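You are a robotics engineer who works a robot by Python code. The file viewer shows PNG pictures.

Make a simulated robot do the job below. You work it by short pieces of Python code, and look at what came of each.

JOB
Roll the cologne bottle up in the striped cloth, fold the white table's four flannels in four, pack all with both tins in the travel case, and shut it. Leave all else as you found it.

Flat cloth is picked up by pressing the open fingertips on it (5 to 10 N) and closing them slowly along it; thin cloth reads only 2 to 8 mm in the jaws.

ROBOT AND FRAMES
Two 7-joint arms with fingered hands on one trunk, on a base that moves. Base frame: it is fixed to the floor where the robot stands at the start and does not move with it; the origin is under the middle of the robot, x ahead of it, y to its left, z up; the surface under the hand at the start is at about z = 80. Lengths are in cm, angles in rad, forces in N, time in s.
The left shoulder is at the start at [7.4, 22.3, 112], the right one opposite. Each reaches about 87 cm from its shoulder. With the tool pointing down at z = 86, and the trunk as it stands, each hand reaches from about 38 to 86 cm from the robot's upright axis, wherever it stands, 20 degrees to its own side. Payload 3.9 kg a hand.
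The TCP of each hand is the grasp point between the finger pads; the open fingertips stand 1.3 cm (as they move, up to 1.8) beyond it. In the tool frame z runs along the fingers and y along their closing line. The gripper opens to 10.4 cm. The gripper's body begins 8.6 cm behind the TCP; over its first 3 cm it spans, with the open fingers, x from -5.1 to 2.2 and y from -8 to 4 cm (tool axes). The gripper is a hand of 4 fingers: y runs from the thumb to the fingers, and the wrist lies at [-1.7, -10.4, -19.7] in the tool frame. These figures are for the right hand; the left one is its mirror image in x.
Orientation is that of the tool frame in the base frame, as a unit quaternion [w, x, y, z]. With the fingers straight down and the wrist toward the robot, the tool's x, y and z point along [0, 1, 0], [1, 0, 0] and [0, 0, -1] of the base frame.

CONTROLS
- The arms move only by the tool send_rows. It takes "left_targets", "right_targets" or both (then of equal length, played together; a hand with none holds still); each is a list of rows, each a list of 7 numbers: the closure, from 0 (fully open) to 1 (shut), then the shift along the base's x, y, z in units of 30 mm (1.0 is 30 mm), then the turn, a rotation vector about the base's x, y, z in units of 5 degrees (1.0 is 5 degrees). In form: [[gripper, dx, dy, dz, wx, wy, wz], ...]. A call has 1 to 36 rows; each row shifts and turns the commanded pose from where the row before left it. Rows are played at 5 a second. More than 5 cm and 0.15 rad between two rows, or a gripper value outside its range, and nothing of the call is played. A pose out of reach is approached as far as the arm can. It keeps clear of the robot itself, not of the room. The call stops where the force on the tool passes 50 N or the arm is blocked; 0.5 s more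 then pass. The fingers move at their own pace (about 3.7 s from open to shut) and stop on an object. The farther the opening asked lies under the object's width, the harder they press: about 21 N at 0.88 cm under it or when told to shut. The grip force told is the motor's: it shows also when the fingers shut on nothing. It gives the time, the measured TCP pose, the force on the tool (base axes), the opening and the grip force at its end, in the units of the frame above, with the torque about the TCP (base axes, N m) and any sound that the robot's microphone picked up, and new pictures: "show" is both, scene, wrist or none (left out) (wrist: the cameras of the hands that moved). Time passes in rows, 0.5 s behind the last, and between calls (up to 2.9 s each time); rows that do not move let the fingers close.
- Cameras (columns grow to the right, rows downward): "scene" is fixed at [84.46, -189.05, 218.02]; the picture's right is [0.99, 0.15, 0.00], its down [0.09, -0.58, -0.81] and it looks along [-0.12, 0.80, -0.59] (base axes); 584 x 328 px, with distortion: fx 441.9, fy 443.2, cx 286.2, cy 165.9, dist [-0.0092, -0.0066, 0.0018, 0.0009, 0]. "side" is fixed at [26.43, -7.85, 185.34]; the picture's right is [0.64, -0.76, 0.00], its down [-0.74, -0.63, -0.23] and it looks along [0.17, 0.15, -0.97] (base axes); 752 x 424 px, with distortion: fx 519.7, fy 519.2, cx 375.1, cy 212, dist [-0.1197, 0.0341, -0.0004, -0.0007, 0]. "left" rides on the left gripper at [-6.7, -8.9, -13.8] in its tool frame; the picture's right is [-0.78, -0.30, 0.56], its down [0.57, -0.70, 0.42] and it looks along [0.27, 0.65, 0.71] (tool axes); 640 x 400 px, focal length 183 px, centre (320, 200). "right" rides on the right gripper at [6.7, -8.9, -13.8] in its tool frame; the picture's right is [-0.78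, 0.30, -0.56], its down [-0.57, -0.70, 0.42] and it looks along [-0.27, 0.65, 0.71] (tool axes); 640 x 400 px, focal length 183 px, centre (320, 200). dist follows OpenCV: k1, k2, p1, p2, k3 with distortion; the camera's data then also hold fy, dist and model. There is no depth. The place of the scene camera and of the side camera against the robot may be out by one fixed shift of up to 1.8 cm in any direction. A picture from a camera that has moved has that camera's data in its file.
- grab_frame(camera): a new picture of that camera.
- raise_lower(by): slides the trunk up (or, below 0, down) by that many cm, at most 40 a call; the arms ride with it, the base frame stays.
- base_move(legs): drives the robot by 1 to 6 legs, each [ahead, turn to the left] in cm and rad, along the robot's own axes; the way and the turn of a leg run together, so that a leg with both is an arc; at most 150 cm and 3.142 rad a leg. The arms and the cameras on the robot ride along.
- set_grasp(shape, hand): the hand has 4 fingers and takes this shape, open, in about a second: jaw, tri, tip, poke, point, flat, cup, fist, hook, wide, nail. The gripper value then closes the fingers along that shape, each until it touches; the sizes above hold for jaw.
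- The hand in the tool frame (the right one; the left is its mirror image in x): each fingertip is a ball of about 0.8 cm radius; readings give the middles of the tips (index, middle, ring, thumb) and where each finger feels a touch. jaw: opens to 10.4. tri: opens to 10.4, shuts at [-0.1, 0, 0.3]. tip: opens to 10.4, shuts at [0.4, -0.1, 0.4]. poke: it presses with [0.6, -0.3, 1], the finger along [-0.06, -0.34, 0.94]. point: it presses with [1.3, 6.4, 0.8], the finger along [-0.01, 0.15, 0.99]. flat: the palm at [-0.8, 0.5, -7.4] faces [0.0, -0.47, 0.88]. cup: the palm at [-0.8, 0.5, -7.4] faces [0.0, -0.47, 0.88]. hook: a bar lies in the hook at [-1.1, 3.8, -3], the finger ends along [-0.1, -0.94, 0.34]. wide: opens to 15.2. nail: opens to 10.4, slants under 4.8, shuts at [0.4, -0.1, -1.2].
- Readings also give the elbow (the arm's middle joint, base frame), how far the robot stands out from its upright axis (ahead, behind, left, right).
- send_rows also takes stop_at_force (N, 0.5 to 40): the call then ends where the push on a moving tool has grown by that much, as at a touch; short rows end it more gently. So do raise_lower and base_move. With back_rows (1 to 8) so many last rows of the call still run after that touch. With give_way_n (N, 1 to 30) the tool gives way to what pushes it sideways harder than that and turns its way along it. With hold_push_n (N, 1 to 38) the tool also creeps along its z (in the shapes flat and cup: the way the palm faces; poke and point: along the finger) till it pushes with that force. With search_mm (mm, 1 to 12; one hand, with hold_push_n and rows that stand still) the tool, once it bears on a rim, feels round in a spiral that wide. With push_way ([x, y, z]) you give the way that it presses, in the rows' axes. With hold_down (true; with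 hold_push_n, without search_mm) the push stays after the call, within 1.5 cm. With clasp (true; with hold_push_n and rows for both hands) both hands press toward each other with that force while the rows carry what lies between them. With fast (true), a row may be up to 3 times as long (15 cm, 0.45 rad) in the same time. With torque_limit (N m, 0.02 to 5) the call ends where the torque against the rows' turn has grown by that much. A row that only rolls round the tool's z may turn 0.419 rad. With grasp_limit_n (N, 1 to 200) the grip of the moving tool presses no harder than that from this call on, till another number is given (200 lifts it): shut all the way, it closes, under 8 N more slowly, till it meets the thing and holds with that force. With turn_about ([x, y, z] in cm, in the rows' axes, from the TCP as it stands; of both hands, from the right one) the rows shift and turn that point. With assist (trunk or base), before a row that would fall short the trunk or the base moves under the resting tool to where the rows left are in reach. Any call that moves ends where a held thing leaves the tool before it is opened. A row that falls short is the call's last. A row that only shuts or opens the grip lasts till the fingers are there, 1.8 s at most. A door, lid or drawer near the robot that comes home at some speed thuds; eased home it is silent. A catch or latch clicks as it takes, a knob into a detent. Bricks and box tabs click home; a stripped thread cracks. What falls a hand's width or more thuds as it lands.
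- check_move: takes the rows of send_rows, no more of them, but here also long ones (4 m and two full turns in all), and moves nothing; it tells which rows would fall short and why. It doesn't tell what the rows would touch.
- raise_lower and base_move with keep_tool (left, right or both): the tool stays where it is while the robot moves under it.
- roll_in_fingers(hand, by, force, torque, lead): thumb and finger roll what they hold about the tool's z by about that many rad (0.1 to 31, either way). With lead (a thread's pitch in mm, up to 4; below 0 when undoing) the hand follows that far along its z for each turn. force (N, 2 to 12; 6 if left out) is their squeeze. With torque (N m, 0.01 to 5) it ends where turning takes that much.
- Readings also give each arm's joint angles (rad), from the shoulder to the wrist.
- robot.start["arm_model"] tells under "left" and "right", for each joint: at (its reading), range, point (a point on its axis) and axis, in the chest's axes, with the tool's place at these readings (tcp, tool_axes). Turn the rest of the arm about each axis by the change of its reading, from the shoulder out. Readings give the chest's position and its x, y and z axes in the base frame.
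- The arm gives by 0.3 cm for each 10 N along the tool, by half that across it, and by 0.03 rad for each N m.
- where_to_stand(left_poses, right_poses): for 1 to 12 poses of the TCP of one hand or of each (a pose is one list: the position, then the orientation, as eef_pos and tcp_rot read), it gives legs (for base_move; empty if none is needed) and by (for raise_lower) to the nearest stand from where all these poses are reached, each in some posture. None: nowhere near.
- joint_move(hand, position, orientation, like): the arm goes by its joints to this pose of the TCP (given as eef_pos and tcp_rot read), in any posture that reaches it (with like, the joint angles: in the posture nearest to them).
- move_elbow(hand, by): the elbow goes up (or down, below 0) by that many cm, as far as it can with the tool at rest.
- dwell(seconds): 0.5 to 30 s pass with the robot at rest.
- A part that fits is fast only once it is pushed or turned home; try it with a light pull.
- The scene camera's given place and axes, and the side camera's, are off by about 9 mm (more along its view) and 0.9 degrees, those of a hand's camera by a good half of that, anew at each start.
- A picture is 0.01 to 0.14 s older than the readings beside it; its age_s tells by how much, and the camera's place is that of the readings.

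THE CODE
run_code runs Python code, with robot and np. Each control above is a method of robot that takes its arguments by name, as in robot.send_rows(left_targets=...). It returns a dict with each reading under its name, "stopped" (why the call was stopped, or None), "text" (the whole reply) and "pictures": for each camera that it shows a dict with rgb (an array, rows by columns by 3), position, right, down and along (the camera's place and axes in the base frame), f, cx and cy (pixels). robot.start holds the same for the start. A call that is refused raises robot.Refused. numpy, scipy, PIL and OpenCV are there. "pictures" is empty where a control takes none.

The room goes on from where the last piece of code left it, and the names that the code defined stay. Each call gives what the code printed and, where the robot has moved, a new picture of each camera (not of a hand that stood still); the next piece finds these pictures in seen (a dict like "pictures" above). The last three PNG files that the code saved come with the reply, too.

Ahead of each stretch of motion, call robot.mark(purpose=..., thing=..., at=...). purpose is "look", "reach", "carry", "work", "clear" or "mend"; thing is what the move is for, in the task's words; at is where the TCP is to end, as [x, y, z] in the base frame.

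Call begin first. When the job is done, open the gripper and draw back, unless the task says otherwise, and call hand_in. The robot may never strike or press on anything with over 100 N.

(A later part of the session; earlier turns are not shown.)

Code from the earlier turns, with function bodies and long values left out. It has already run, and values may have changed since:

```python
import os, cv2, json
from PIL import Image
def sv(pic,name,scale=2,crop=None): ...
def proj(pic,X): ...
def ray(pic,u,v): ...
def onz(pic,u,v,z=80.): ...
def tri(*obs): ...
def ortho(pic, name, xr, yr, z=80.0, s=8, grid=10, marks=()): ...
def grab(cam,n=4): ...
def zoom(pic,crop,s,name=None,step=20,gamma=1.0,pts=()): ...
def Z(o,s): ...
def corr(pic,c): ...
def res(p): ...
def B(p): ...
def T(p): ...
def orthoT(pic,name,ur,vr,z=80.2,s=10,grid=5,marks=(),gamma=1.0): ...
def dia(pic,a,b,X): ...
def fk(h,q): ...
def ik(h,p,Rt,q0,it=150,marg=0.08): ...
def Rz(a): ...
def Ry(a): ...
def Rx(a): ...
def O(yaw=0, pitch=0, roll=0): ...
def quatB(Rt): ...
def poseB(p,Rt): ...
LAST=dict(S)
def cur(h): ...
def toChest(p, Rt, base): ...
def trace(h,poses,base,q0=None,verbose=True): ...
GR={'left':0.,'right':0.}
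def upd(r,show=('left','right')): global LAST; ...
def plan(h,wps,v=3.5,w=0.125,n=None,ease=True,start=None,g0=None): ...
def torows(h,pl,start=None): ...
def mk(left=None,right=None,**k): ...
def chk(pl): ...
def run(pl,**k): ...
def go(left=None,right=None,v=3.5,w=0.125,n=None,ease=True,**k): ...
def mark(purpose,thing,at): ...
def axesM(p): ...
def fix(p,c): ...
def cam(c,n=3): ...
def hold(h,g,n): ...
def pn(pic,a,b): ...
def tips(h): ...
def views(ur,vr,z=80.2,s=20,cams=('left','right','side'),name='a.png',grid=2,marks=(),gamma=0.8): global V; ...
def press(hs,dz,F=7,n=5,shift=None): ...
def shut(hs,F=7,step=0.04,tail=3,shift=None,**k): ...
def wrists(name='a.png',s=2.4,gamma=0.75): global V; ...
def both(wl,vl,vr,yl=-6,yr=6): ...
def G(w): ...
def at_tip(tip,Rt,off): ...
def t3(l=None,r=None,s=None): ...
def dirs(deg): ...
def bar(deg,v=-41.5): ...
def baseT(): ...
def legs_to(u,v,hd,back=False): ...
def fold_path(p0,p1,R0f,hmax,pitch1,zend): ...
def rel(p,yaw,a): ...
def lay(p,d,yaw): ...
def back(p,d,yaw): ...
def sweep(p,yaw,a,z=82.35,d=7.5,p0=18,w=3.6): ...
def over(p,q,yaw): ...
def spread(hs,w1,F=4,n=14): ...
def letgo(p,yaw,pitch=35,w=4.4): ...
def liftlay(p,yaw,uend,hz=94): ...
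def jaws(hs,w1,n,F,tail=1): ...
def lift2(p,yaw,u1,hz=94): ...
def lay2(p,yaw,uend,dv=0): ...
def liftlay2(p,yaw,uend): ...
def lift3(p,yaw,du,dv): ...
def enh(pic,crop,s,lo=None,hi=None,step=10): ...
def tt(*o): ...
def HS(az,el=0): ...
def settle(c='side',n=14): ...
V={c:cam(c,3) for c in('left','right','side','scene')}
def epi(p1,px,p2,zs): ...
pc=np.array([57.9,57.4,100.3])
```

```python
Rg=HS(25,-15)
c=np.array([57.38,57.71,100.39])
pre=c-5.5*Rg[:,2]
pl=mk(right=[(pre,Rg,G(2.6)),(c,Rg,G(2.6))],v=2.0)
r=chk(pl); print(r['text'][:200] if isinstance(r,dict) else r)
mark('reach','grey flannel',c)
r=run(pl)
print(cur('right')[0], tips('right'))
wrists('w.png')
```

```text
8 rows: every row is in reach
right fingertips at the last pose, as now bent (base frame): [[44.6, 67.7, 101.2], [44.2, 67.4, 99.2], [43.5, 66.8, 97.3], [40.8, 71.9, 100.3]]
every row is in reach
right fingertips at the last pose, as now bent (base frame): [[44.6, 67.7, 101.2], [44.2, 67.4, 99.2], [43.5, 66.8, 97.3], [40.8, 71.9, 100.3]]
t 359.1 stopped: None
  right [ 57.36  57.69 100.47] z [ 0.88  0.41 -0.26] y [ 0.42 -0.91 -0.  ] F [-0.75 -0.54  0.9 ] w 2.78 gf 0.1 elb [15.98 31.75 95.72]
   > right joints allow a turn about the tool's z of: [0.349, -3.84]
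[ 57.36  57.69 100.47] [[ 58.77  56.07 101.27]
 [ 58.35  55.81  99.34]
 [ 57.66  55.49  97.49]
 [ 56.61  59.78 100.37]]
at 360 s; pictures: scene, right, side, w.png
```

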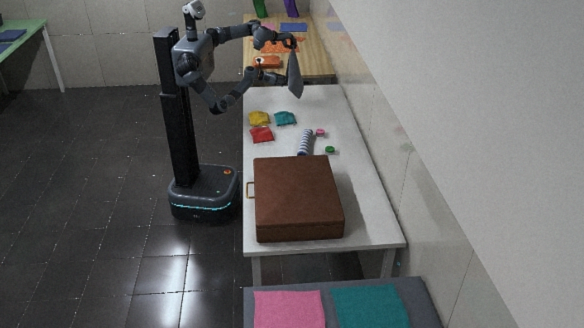

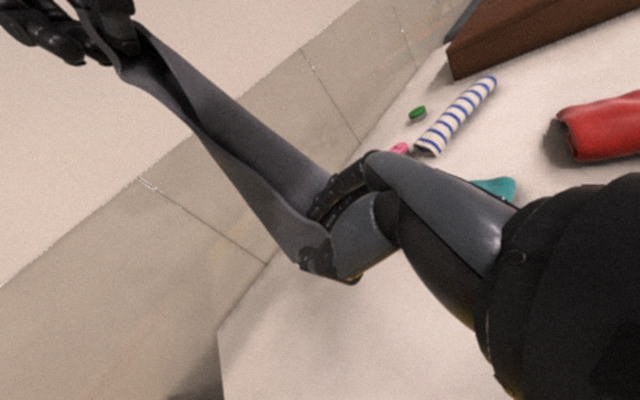

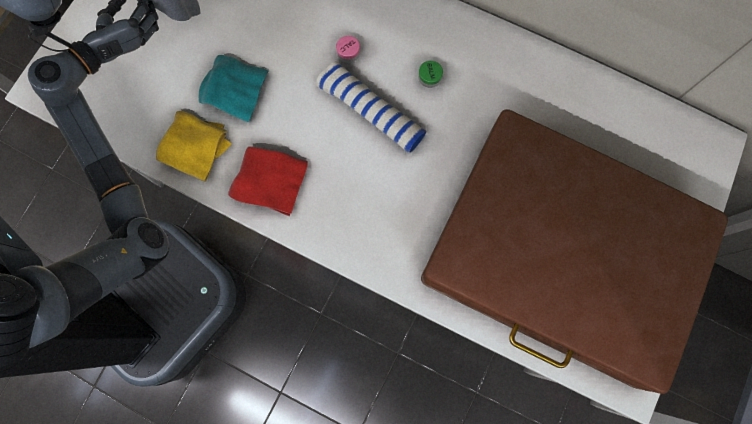

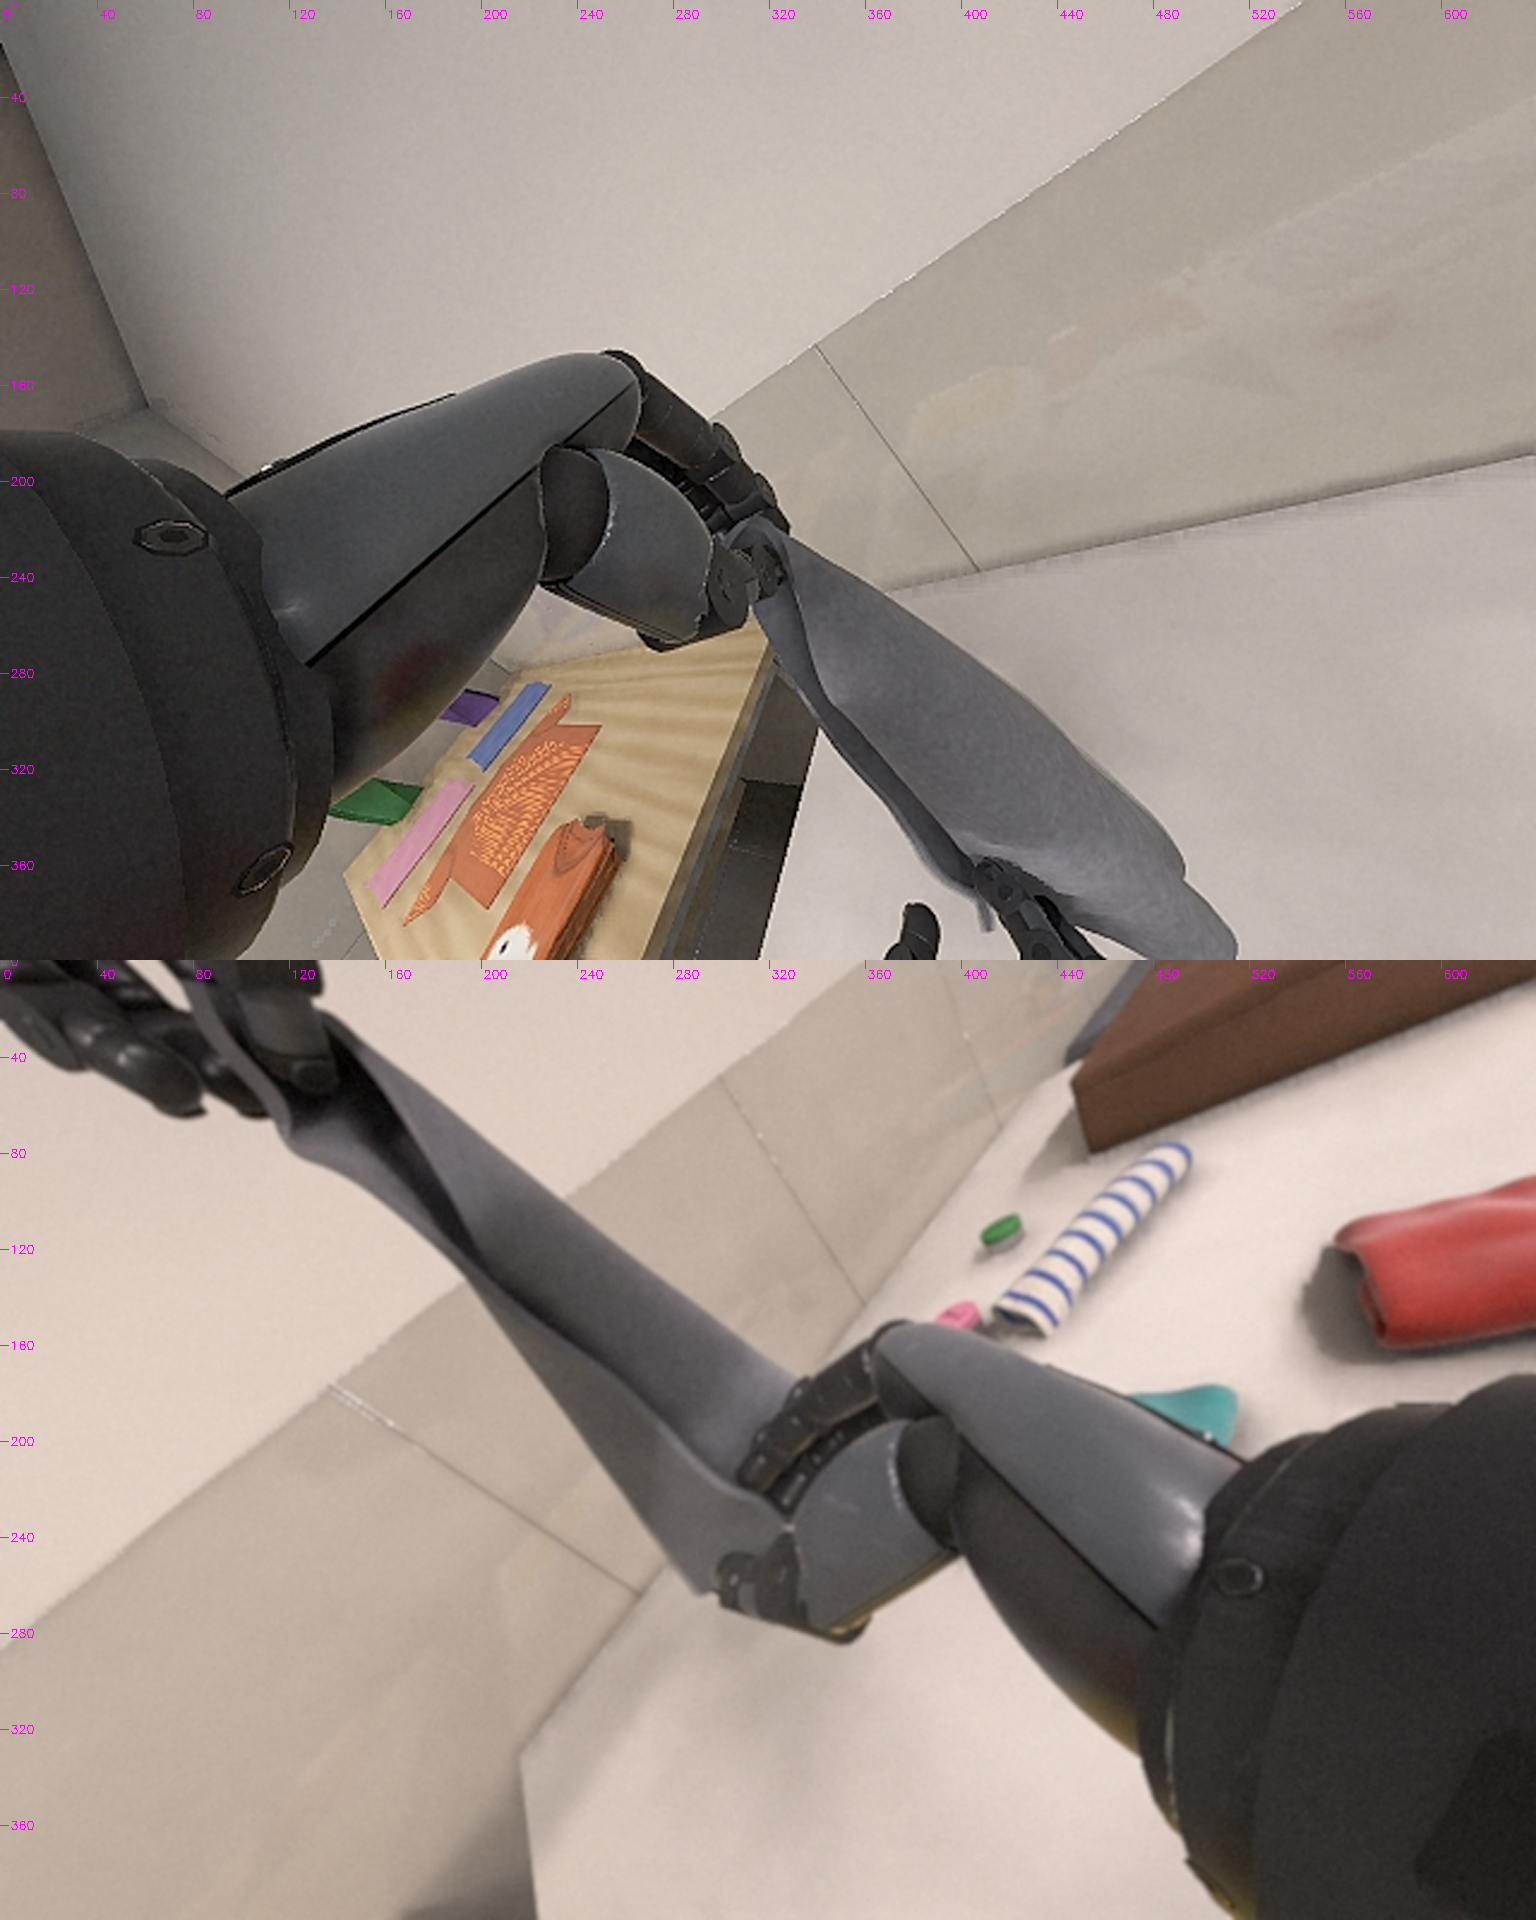

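```python
from PIL import Image
pl_=cam('left'); pr_=cam('right')
a=enh(pl_,(350,310,510,400),8); b=enh(pr_,(250,170,410,290),8)
print(type(a))
def stack(ims,name,horiz=False):
    ims=[i if isinstance(i,Image.Image) else Image.fromarray(i) for i in ims]
    if horiz:
        W=sum(i.width for i in ims);H=max(i.height for i in ims)
    else:
        W=max(i.width for i in ims);H=sum(i.height for i in ims)
    o=Image.new('RGB',(W,H));k=0
    for i in ims:
        o.paste(i,(k,0) if horiz else (0,k)); k+= i.width if horiz else i.height
    o.save(name)
stack([a,b],'a.png')
p,R=cur('right')
for n,t in zip('imrt',tips('right')): print(n,proj(pl_,B(t)),proj(pr_,B(t)))
pc=p+R@np.array([0,0,0.35]); print(proj(pl_,B(pc)),proj(pr_,B(pc)))
```

```text
<class 'numpy.ndarray'>
Traceback (most recent call last):
  File "code117", line 17, in <module>
    for n,t in zip('imrt',tips('right')): print(n,proj(pl_,B(t)),proj(pr_,B(t)))
                          ~~~~^^^^^^^^^
  File "code16", line 12, in tips
    p,Rt=cur(h);return p+np.array(LAST[h+'_fingertips'])@Rt.T
         ~~~^^^
  File "code8", line 33, in cur
    q=LAST[h+'_tcp_rot'];return T(LAST[h+'_eef_pos']),RT.T@R.from_quat([*q[1:],q[0]]).as_matrix()
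                                                           ^^^^^^^^^^^
AttributeError: 'numpy.ndarray' object has no attribute 'from_quat'
at 361 s; pictures: a.png
```

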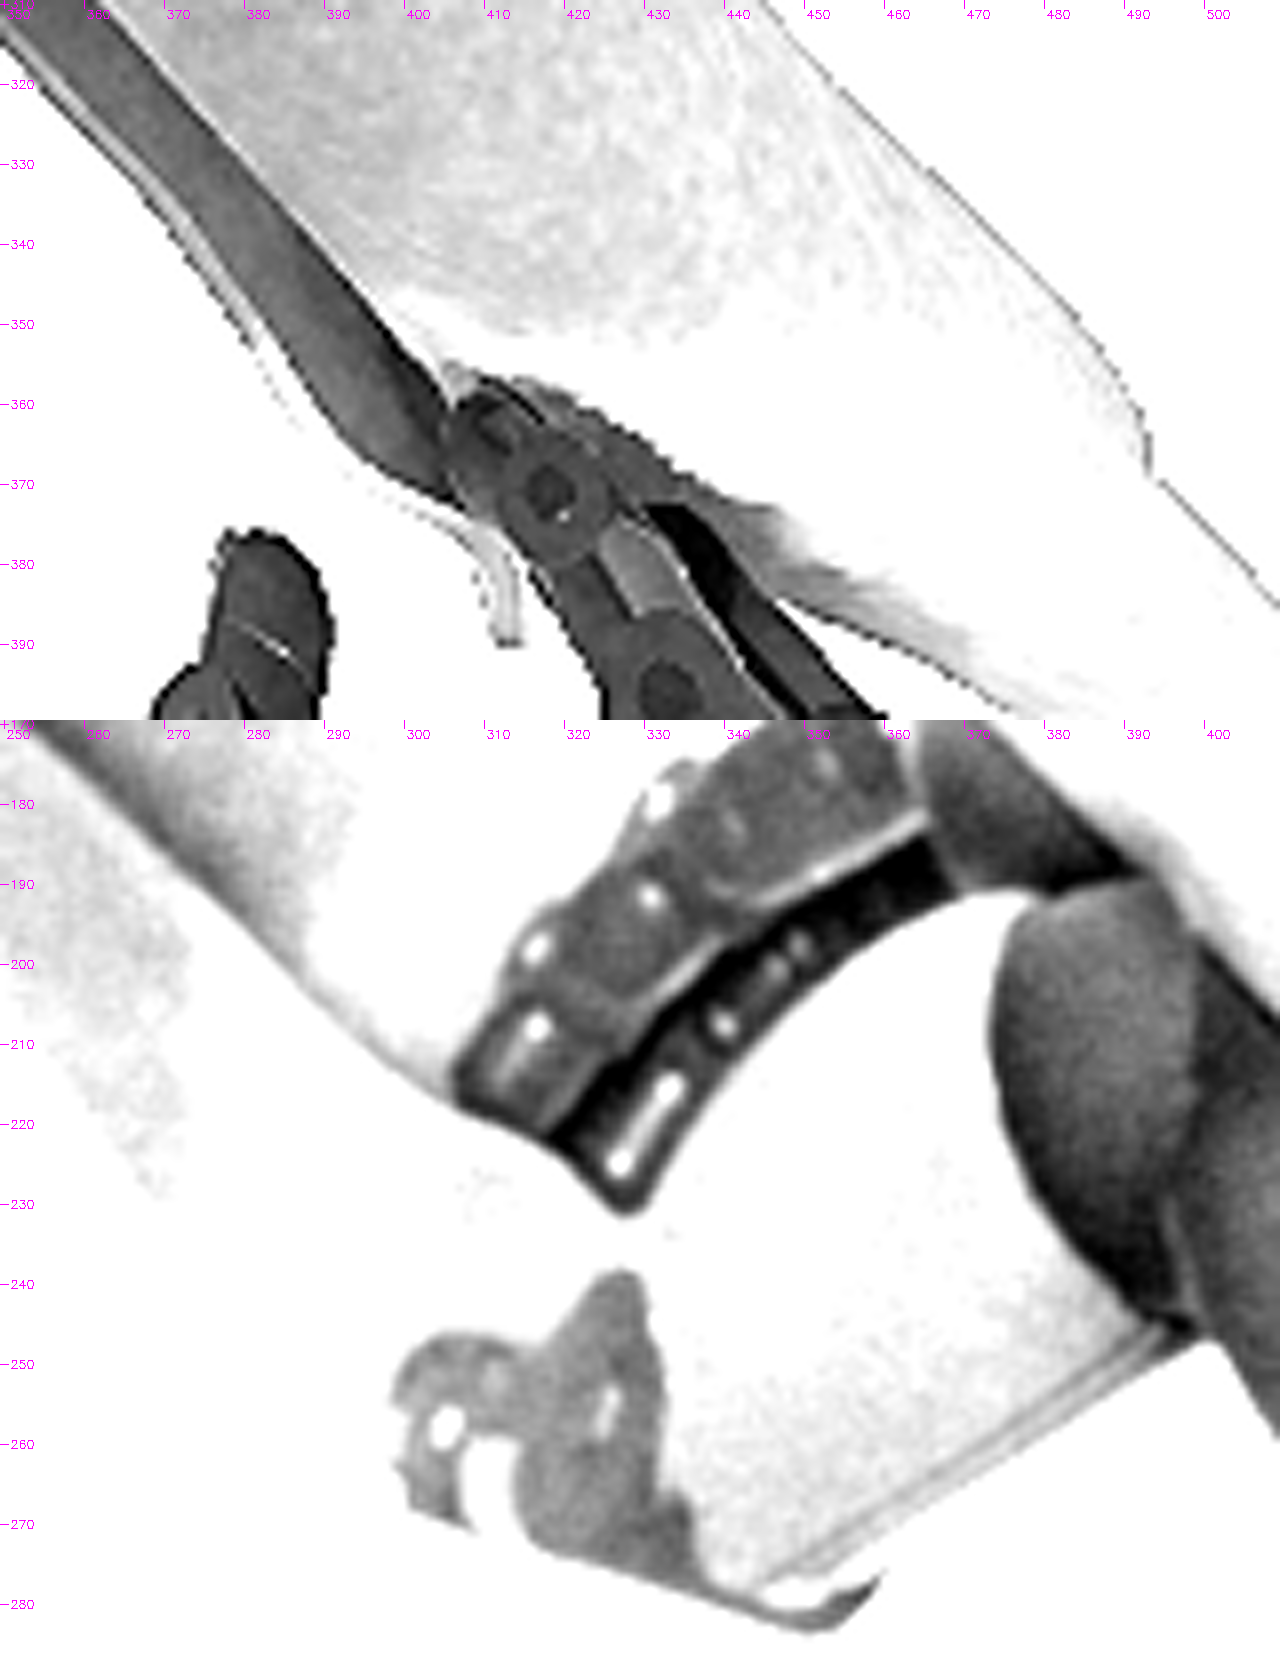

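```python
from scipy.spatial.transform import Rotation as R
p,Rr=cur('right')
for n,t in zip('imrt',tips('right')): print(n,proj(pl_,B(t)),proj(pr_,B(t)))
pc=p+Rr@np.array([0,0,0.35]); print(proj(pl_,B(pc)),proj(pr_,B(pc)))
print(tt((pl_,412,389),(pr_,329,235)))
a=zoom(pl_,(350,310,510,400),8,gamma=0.8); b=zoom(pr_,(250,170,410,290),8,gamma=0.7)
stack([a,b],'a.png')
```

```text
i [413.71 369.18] [313.05 216.7 ]
m [424.42 382.5 ] [327.91 226.79]
r [435.62 398.87] [343.42 235.89]
t [385.07 388.64] [306.96 259.22]
[401.76 381.4 ] [313.82 238.26]
(array([57.3 , 56.84, 99.6 ]), [0.23, 0.23])
at 361 s; pictures: a.png
```

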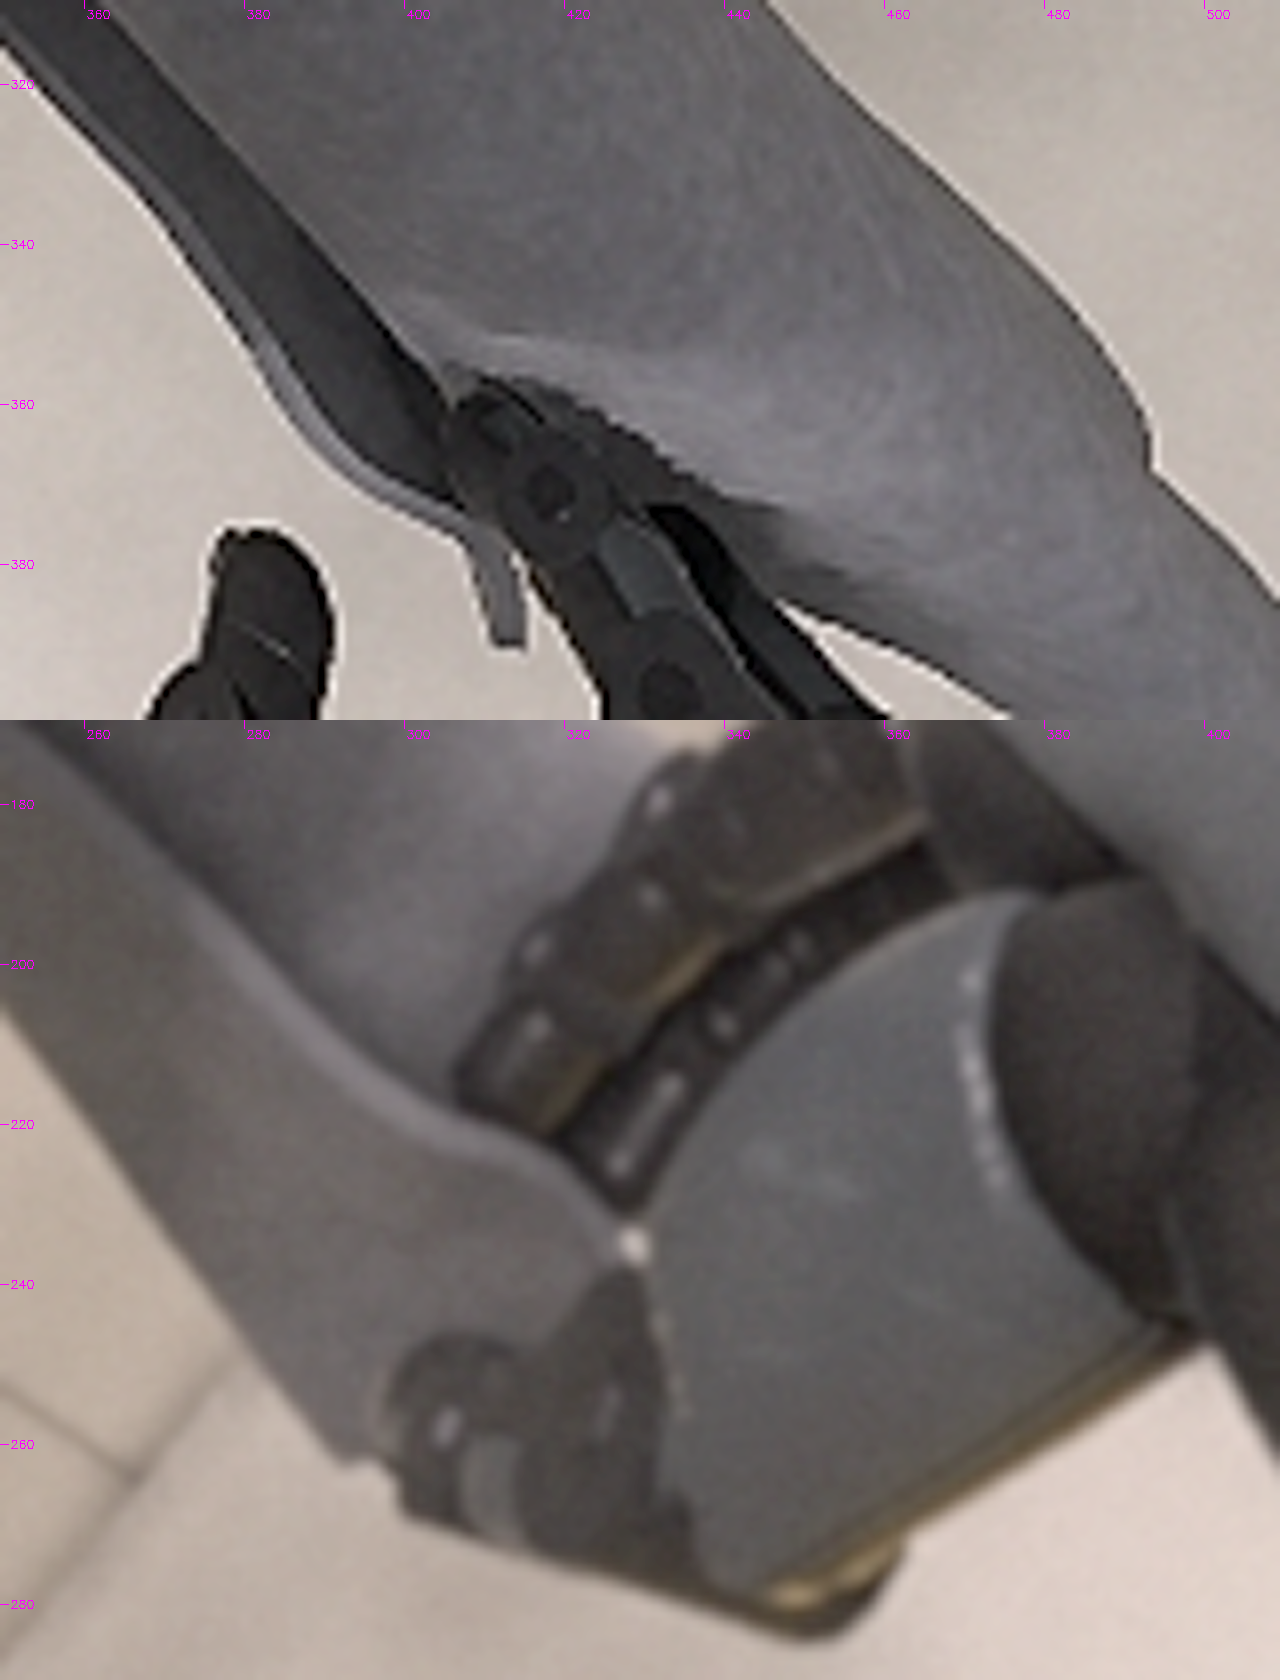

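```python
p,Rr=cur('right')
c2=p+1.5*Rg[:,2]-0.5*Rg[:,1]+np.array([0,0,0.2])
mark('reach','grey flannel',c2)
r=go(right=[(c2,Rg,G(2.2))],n=4)
import time
pl_=cam('left'); pr_=cam('right')
p,Rr=cur('right')
for n,t in zip('imrt',tips('right')): print(n,proj(pl_,B(t)),proj(pr_,B(t)))
pc=p+Rr@np.array([0,0,0.35]); print(proj(pl_,B(pc)),proj(pr_,B(pc)))
a=zoom(pl_,(350,310,510,400),8,gamma=0.8); b=zoom(pr_,(250,170,410,290),8,gamma=0.7)
stack([a,b],'a.png')
```

```text
t 361.9 stopped: None
  right [ 58.49  58.82 100.24] z [ 0.88  0.41 -0.26] y [ 0.42 -0.91 -0.  ] F [-0.82 -0.42  0.6 ] w 2.21 gf 0.1 elb [17.15 32.61 96.4 ]
   > right joints allow a turn about the tool's z of: [0.349, -3.84]
i [402.9  357.26] [312.32 220.33]
m [413.16 369.01] [327.11 229.48]
r [423.04 386.01] [343.57 238.95]
t [379.16 372.95] [305.86 258.53]
[393.99 367.5 ] [313.37 238.96]
at 363 s; pictures: scene, right, side, a.png
```

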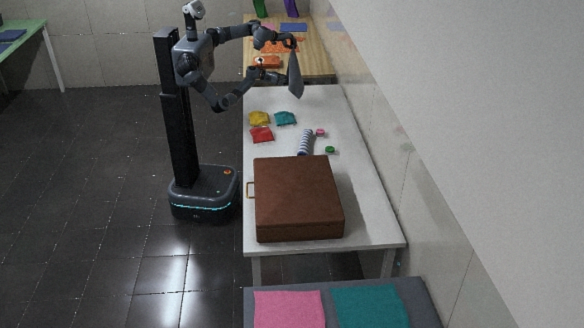

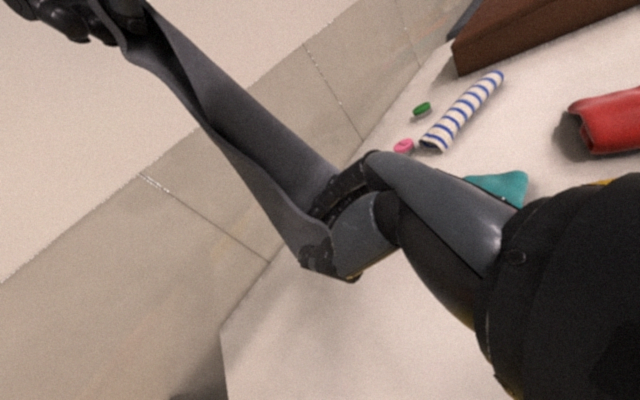

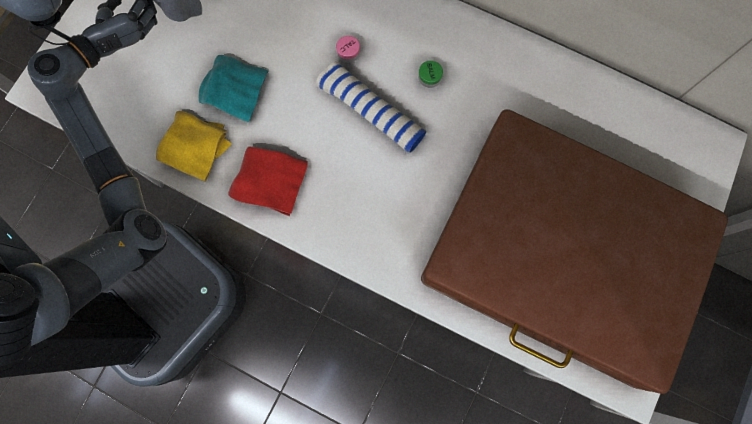

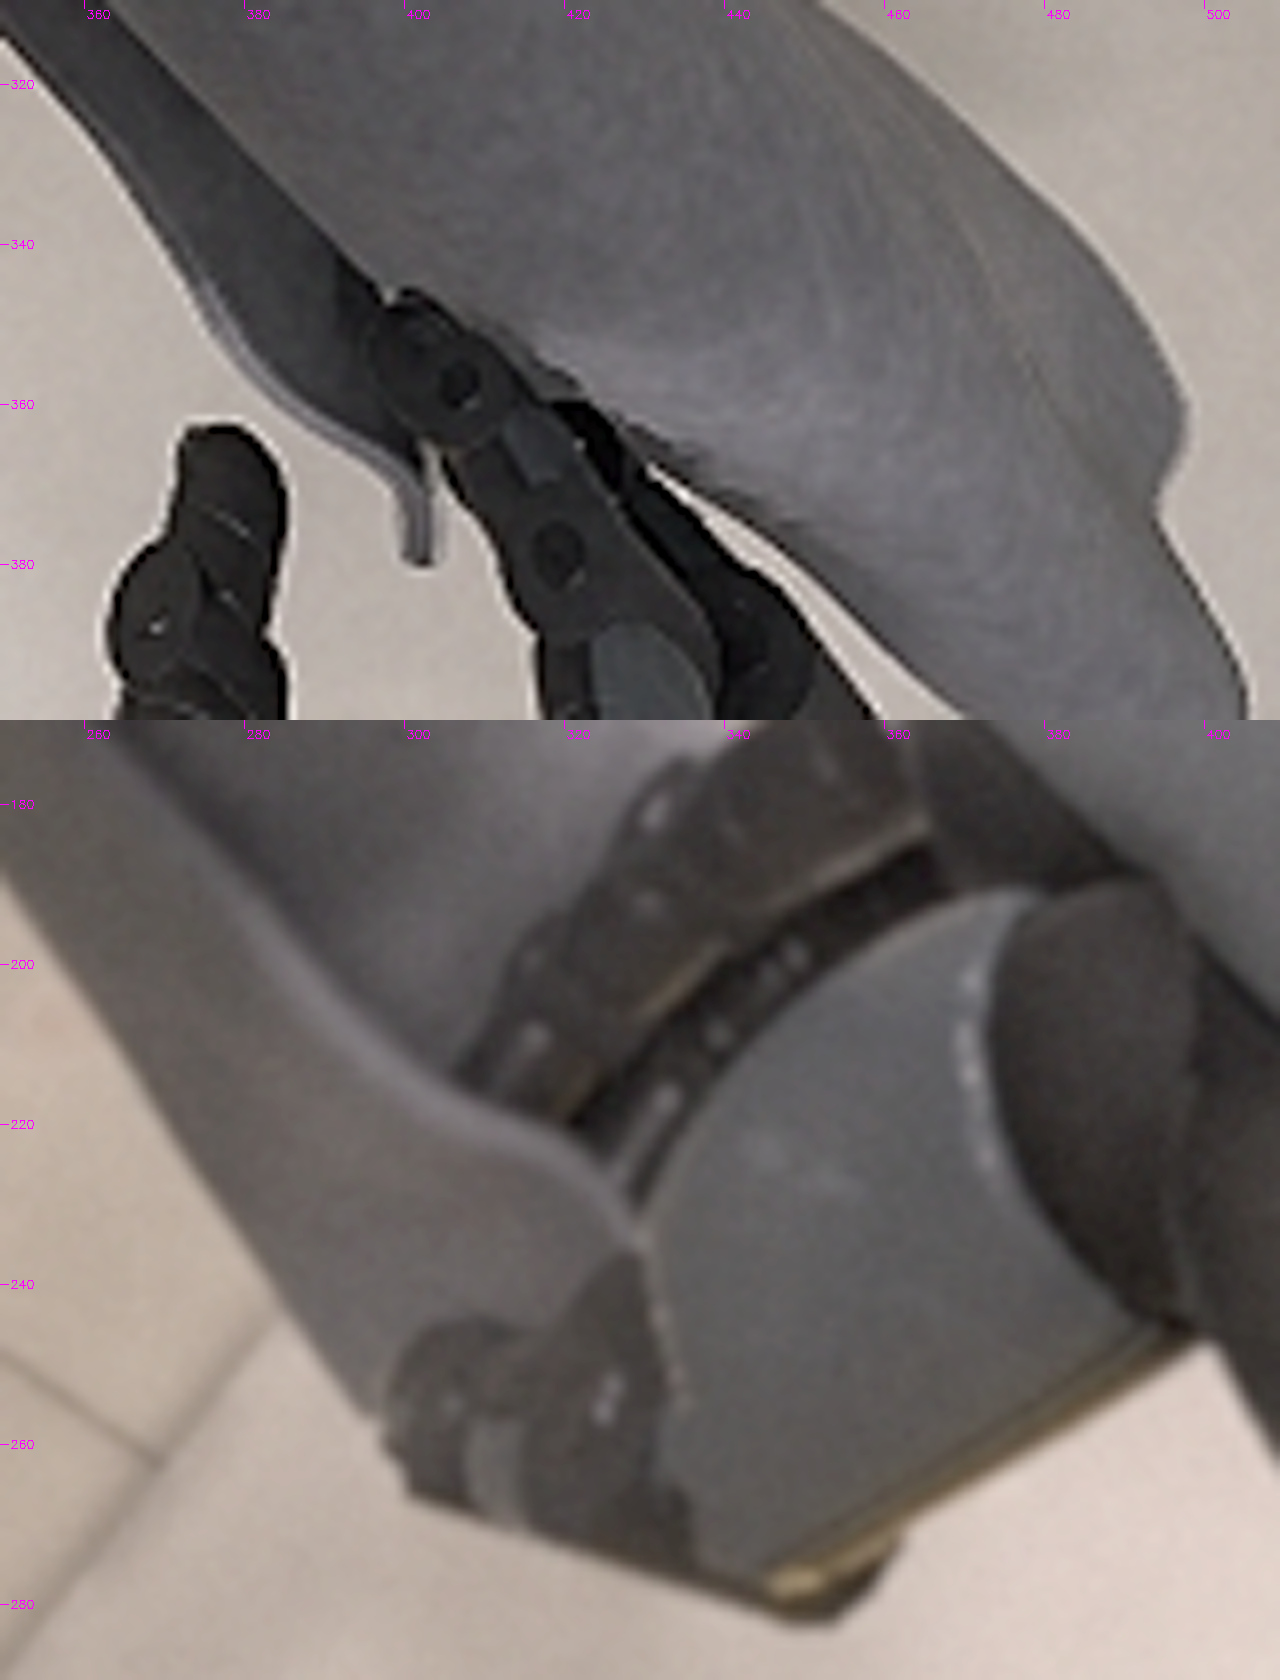

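```python
X,e=tt((pl_,402,379),(pr_,330,235)); print(X,e,(X-p)@Rr)
X2,e=tt((pl_,400,369),(pr_,321,224)); print(X2,e,(X2-p)@Rr)
X2,e=tt((pl_,385,360),(pr_,300,216)); print(X2,e,(X2-p)@Rr)
print(LAST['right_fingertips'], LAST['left_fingertips'])
```

```text
[57.89 57.95 99.69] [0.23, 0.23] [-0.76  0.53 -0.74]
[ 58.48  57.64 100.84] [0.21, 0.21] [ 0.46  1.06 -0.65]
[ 58.47  58.39 103.03] [0.09, 0.09] [ 2.64  0.36 -0.91]
[[0.83, 1.74, 0.38], [-1.1, 1.88, 0.4], [-3.07, 1.78, -0.04], [0.01, -2.08, 0.33]] [[-0.77, 1.18, 0.4], [1.12, 1.19, 0.32], [3.04, 0.64, 0.1], [0.1, -0.27, -0.14]]
at 363 s; pictures: none, as the robot has not moved
```

```python
c3=p+0.4*Rg[:,1]+0.3*Rg[:,2]
mark('reach','grey flannel',c3)
pl=mk(right=[(c3,Rg,1.0)],n=6)
print({k:np.round(v,2).tolist() for k,v in pl.items()} if isinstance(pl,dict) else pl)
for k in pl: pl[k]=list(pl[k])+[[1.0,0,0,0,0,0,0]]*2
r=run(pl)
pl_=cam('left'); pr_=cam('right')
a=zoom(pl_,(350,310,510,400),8,gamma=0.8); b=zoom(pr_,(250,170,410,290),8,gamma=0.7)
stack([a,b],'a.png')
print(LAST['right_fingertips'])
```

```text
Traceback (most recent call last):
  File "code121", line 4, in <module>
    print({k:np.round(v,2).tolist() for k,v in pl.items()} if isinstance(pl,dict) else pl)
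             ~~~~~~~~^^^^^
ValueError: setting an array element with a sequence. The requested array has an inhomogeneous shape after 2 dimensions. The detected shape was (6, 3) + inhomogeneous part.
at 363 s; pictures: none, as the robot has not moved
```

```python
print(pl['right'][0])
pl['right']=list(pl['right'])+[pl['right'][-1]]*2
r=run(pl)
pl_=cam('left'); pr_=cam('right')
a=zoom(pl_,(350,310,510,400),8,gamma=0.8); b=zoom(pr_,(250,170,410,290),8,gamma=0.7)
stack([a,b],'a.png')
print(LAST['right_fingertips'])
```

```text
(array([ 58.53,  58.79, 100.23]), array([[ 0.23,  0.42,  0.88],
       [ 0.11, -0.91,  0.41],
       [ 0.97, -0.  , -0.26]]), 0.8090283041777631)
t 365.4 stopped: None
  right [ 58.88  58.57 100.12] z [ 0.87  0.41 -0.26] y [ 0.42 -0.91  0.  ] F [-0.41 -0.42  0.8 ] w 0.0 gf 20.6 elb [17.19 32.49 96.49]
   > left_mean force: [0.02, 0.56, -0.78]
   > right_mean force: [-0.41, -0.54, 0.75]
   > right joints allow a turn about the tool's z of: [0.349, -3.84]
[[0.69, 0.53, 0.49], [-1.08, 0.57, 0.43], [-2.87, 0.01, 0.0], [-0.04, -0.95, 0.46]]
at 365 s; pictures: scene, right, side, a.png
```

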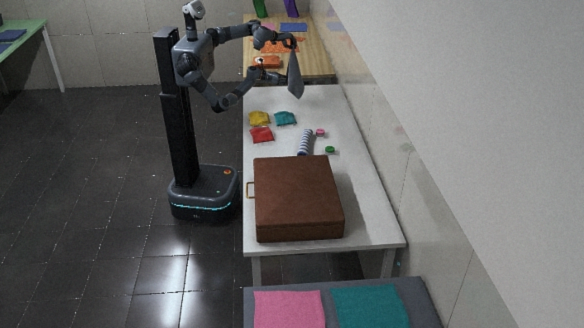

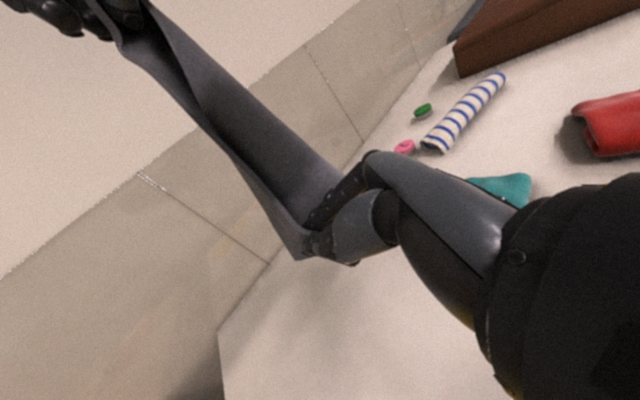

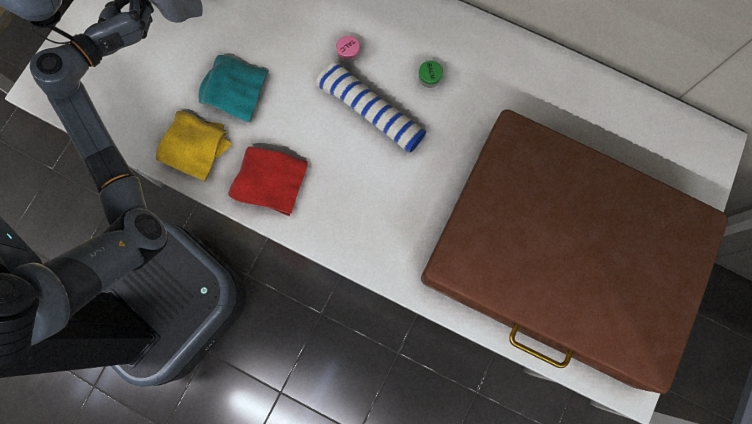

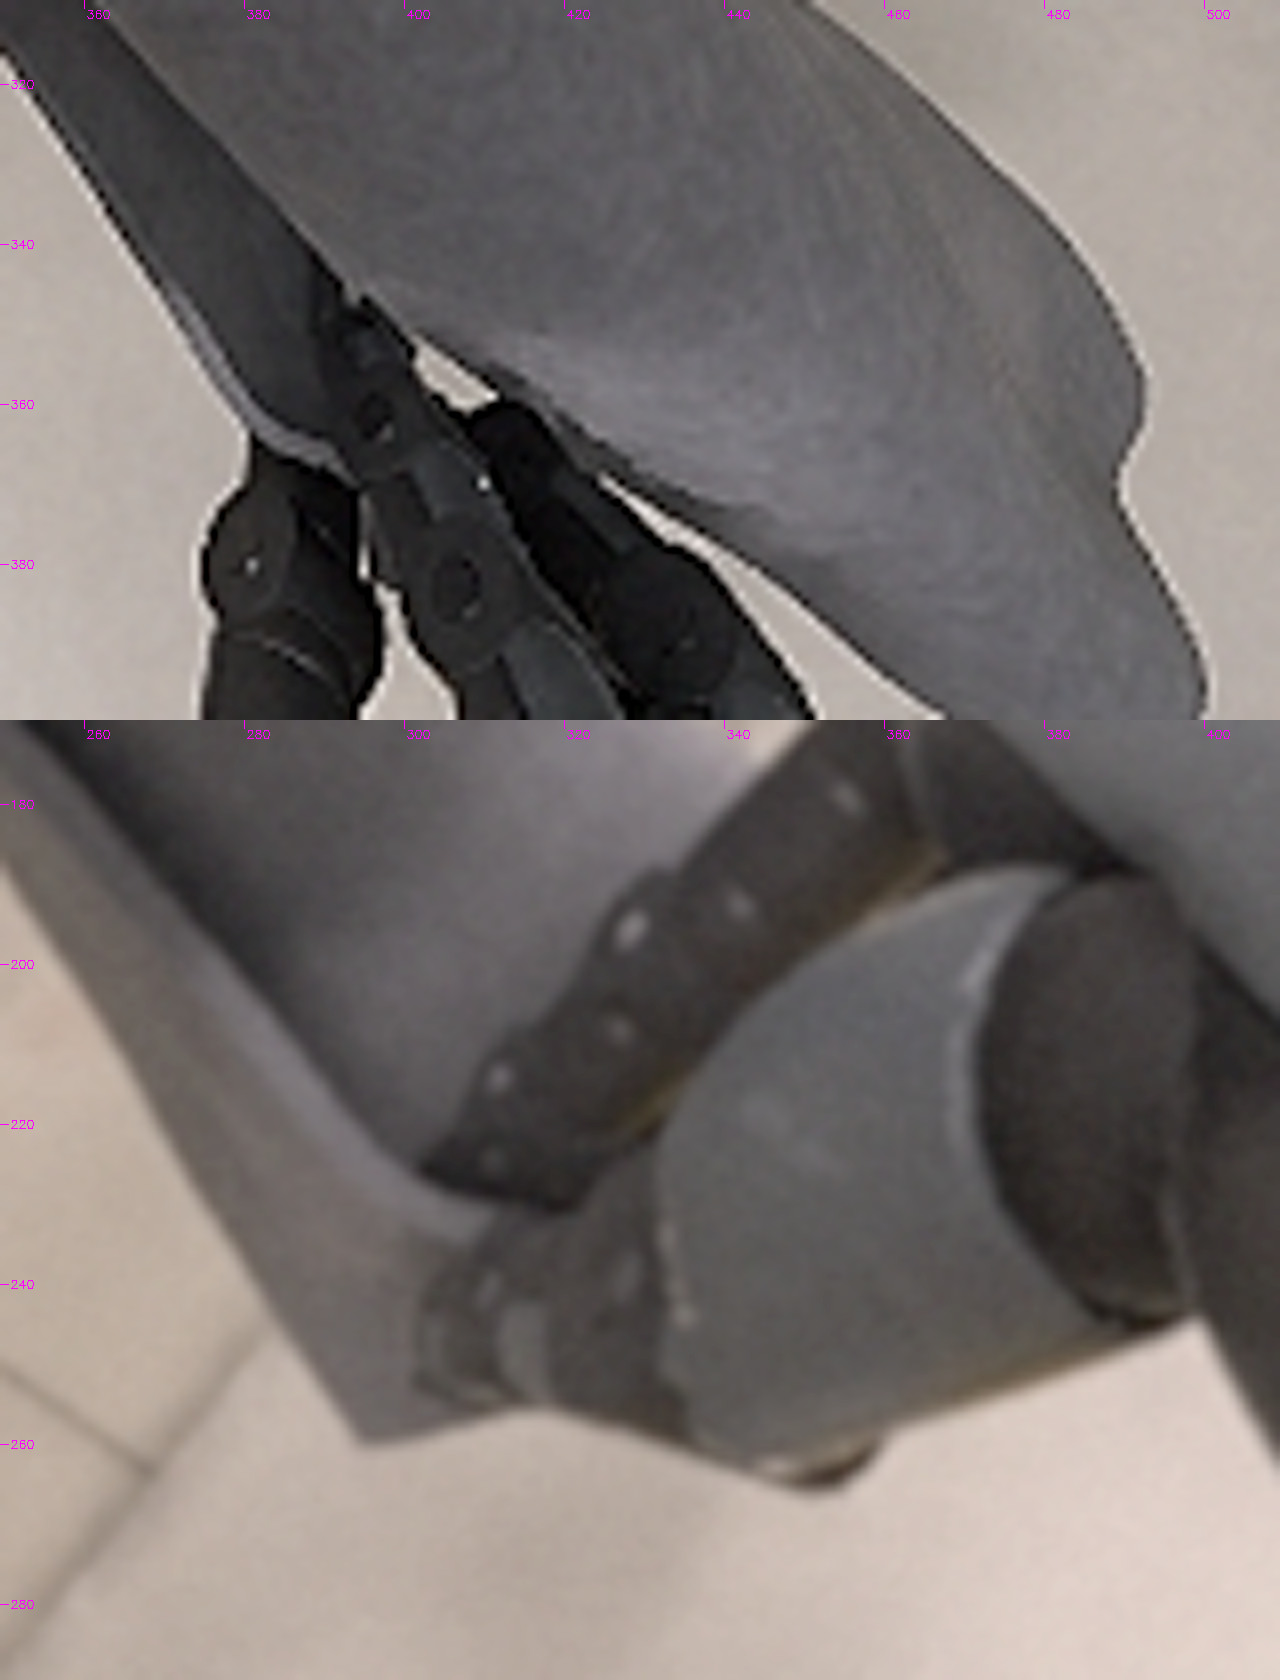

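```python
def HSL(az,el=0,sup=0):
    a,e,s=np.radians([az,el,sup])
    z=np.array([np.cos(e)*np.cos(a),np.cos(e)*np.sin(a),np.sin(e)])
    y=np.array([-np.sin(a),np.cos(a),0]); x=np.cross(y,z)
    y2=y*np.cos(s)+x*np.sin(s); x2=np.cross(y2,z)
    return np.column_stack([x2,y2,z])
print(HSL(-20,-30))
from scipy.spatial.transform import Slerp
def sl(Ra,Rb,t): return Slerp([0,1],R.from_matrix([Ra,Rb]))([t]).as_matrix()[0]
pL,RL=cur('left'); pR,RR=cur('right')
for az,el,sup in [(-20,-30,0),(-30,-30,20),(-35,-25,30),(-10,-40,0)]:
    RLf=HSL(az,el,sup); RRf=O(10,45)
    pl=mk(left=[((62,63,118),sl(RL,RLf,0.33),1),((62,69,114),sl(RL,RLf,0.66),1),((62,74,110),RLf,1)],
          right=[((58,53,102),sl(RR,RRf,0.33),1),((59,52,106),sl(RR,RRf,0.66),1),((62,54,110),RRf,1)],v=2.5)
    print(az,el,sup); r=chk(pl)
```

```text
[[-0.47  0.34  0.81]
 [ 0.17  0.94 -0.3 ]
 [-0.87  0.   -0.5 ]]
-20 -30 0
15 rows: every row is in reach
left fingertips at the last pose, as now bent (base frame): [[44.0, 87.4, 110.5], [43.1, 87.6, 108.8], [41.8, 87.1, 107.4], [43.0, 86.1, 110.1]]
right fingertips at the last pose, as now bent (base frame): [[48.2, 67.8, 110.0], [48.8, 66.1, 110.1], [49.0, 64.2, 110.0], [47.4, 66.7, 109.0]]
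-30 -30 20
15 rows: every row is in reach
left fingertips at the last pose, as now bent (base frame): [[44.0, 87.5, 110.1], [43.0, 87.2, 108.6], [41.7, 86.3, 107.3], [43.0, 86.1, 110.1]]
right fingertips at the last pose, as now bent (base frame): [[48.2, 67.8, 110.0], [48.8, 66.1, 110.1], [49.0, 64.2, 110.0], [47.4, 66.7, 109.0]]
-35 -25 30
16 rows: every row is in reach
left fingertips at the last pose, as now bent (base frame): [[44.0, 87.5, 110.0], [43.1, 86.9, 108.4], [41.7, 85.9, 107.4], [43.0, 86.2, 110.2]]
right fingertips at the last pose, as now bent (base frame): [[48.2, 67.8, 110.0], [48.9, 66.1, 110.1], [49.0, 64.2, 110.0], [47.4, 66.7, 109.1]]
-10 -40 0
15 rows: every row is in reach
left fingertips at the last pose, as now bent (base frame): [[43.9, 87.5, 110.4], [42.7, 87.5, 108.9], [41.3, 86.8, 107.6], [43.1, 86.1, 110.1]]
right fingertips at the last pose, as now bent (base frame): [[48.2, 67.8, 110.0], [48.8, 66.1, 110.1], [49.0, 64.2, 110.0], [47.4, 66.7, 109.0]]
at 365 s; pictures: scene, side
```

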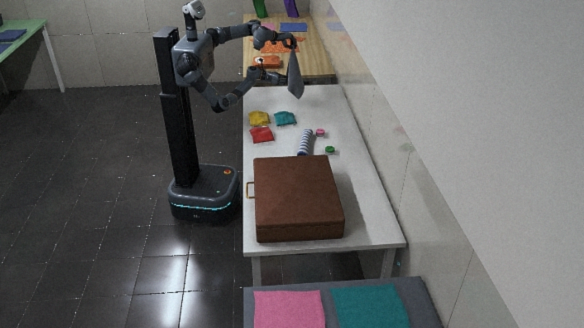

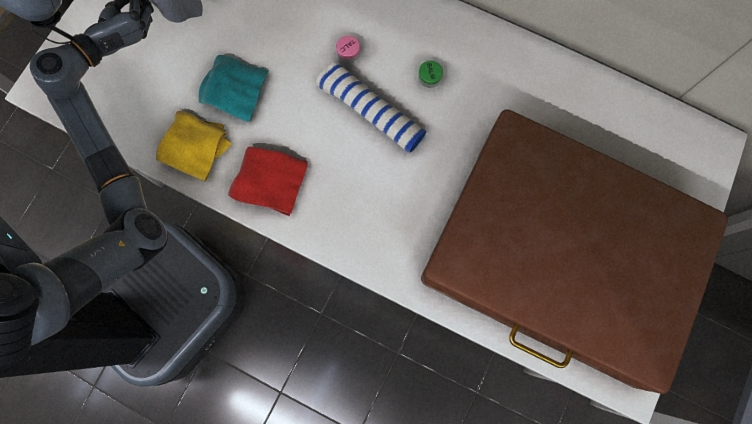

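```python
def hpts(h,p,Rm):
    s=1 if h=='right' else -1
    P=[(6.7,-8.9,-13.8,3.0),(-1.7,-10.4,-19.7,5),(-1.5,-6,-14,4),(-1.3,-2,-9,4),(-1,2,-5,3),(0,-3,-3,1.5),(0,0,0,1.5),(-3,0.8,0,1)]
    return [(p+Rm@np.array([s*x,y,z]),r) for x,y,z,r in P]
def clr(pl):
    out=[]
    for a,b in zip(pl['left'],pl['right']):
        out.append(min(np.linalg.norm(x-y)-r1-r2 for x,r1 in hpts('left',a[0],a[1]) for y,r2 in hpts('right',b[0],b[1])))
    return np.round(out,1)
RLf=HSL(-33,-28,25); RRf=O(10,45)
WL=[((62,63,118),sl(RL,RLf,0.33),1),((62,69.5,114),sl(RL,RLf,0.66),1),((62,74.5,110),RLf,1)]
WR=[((58,53,102),sl(RR,RRf,0.33),1),((59,52.5,106),sl(RR,RRf,0.66),1),((62,54.5,110),RRf,1)]
pl=mk(left=WL,right=WR,v=2.2)
print(clr(pl)); print(np.round([np.linalg.norm(a[0]-b[0]) for a,b in zip(pl['left'],pl['right'])],1))
for seq in [[(62,105),(56,98),(50,91),(44,85)],[(52,106),(56,100),(62,94),(58,91),(52,85),(46,85)]]:
    pl2=mk(left=WL+[((u,74.5,z),RLf,1) for u,z in seq],right=WR+[((u,54.5,z),RRf,1) for u,z in seq],v=4)
    r=chk(pl2)
```

```text
[13.9 13.3 12.8 12.4 12.1 11.8 11.4 10.9 10.4 10.3 10.2 10.3 10.3 10.4 10.5]
[20.  19.6 19.3 19.3 19.3 19.2 18.9 18.8 18.9 19.1 19.4 19.6 19.8 19.9 20. ]
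24 rows: every row is in reach
left fingertips at the last pose, as now bent (base frame): [[26.4, 83.8, 85.1], [25.4, 83.4, 83.5], [24.0, 82.4, 82.4], [25.4, 82.4, 85.2]]
right fingertips at the last pose, as now bent (base frame): [[30.6, 64.1, 85.0], [31.2, 62.4, 85.1], [31.4, 60.5, 85.0], [29.8, 63.0, 84.0]]
28 rows: left hand would fall short: row 17 (row 17: the arm would meet the robot's body; short by 1.1 cm and 0.0 rad; another posture of the arm reaches the last pose; with assist the robot looks for a place from which the rows are in reach)
left fingertips at the last pose, as now bent (base frame): [[28.4, 84.2, 85.1], [27.4, 83.8, 83.5], [26.0, 82.9, 82.3], [27.4, 82.9, 85.2]]
right fingertips at the last pose, as now bent (base frame): [[32.5, 64.6, 85.0], [33.2, 62.9, 85.1], [33.3, 61.0, 85.0], [31.8, 63.5, 84.1]]
at 365 s; pictures: scene, side
```

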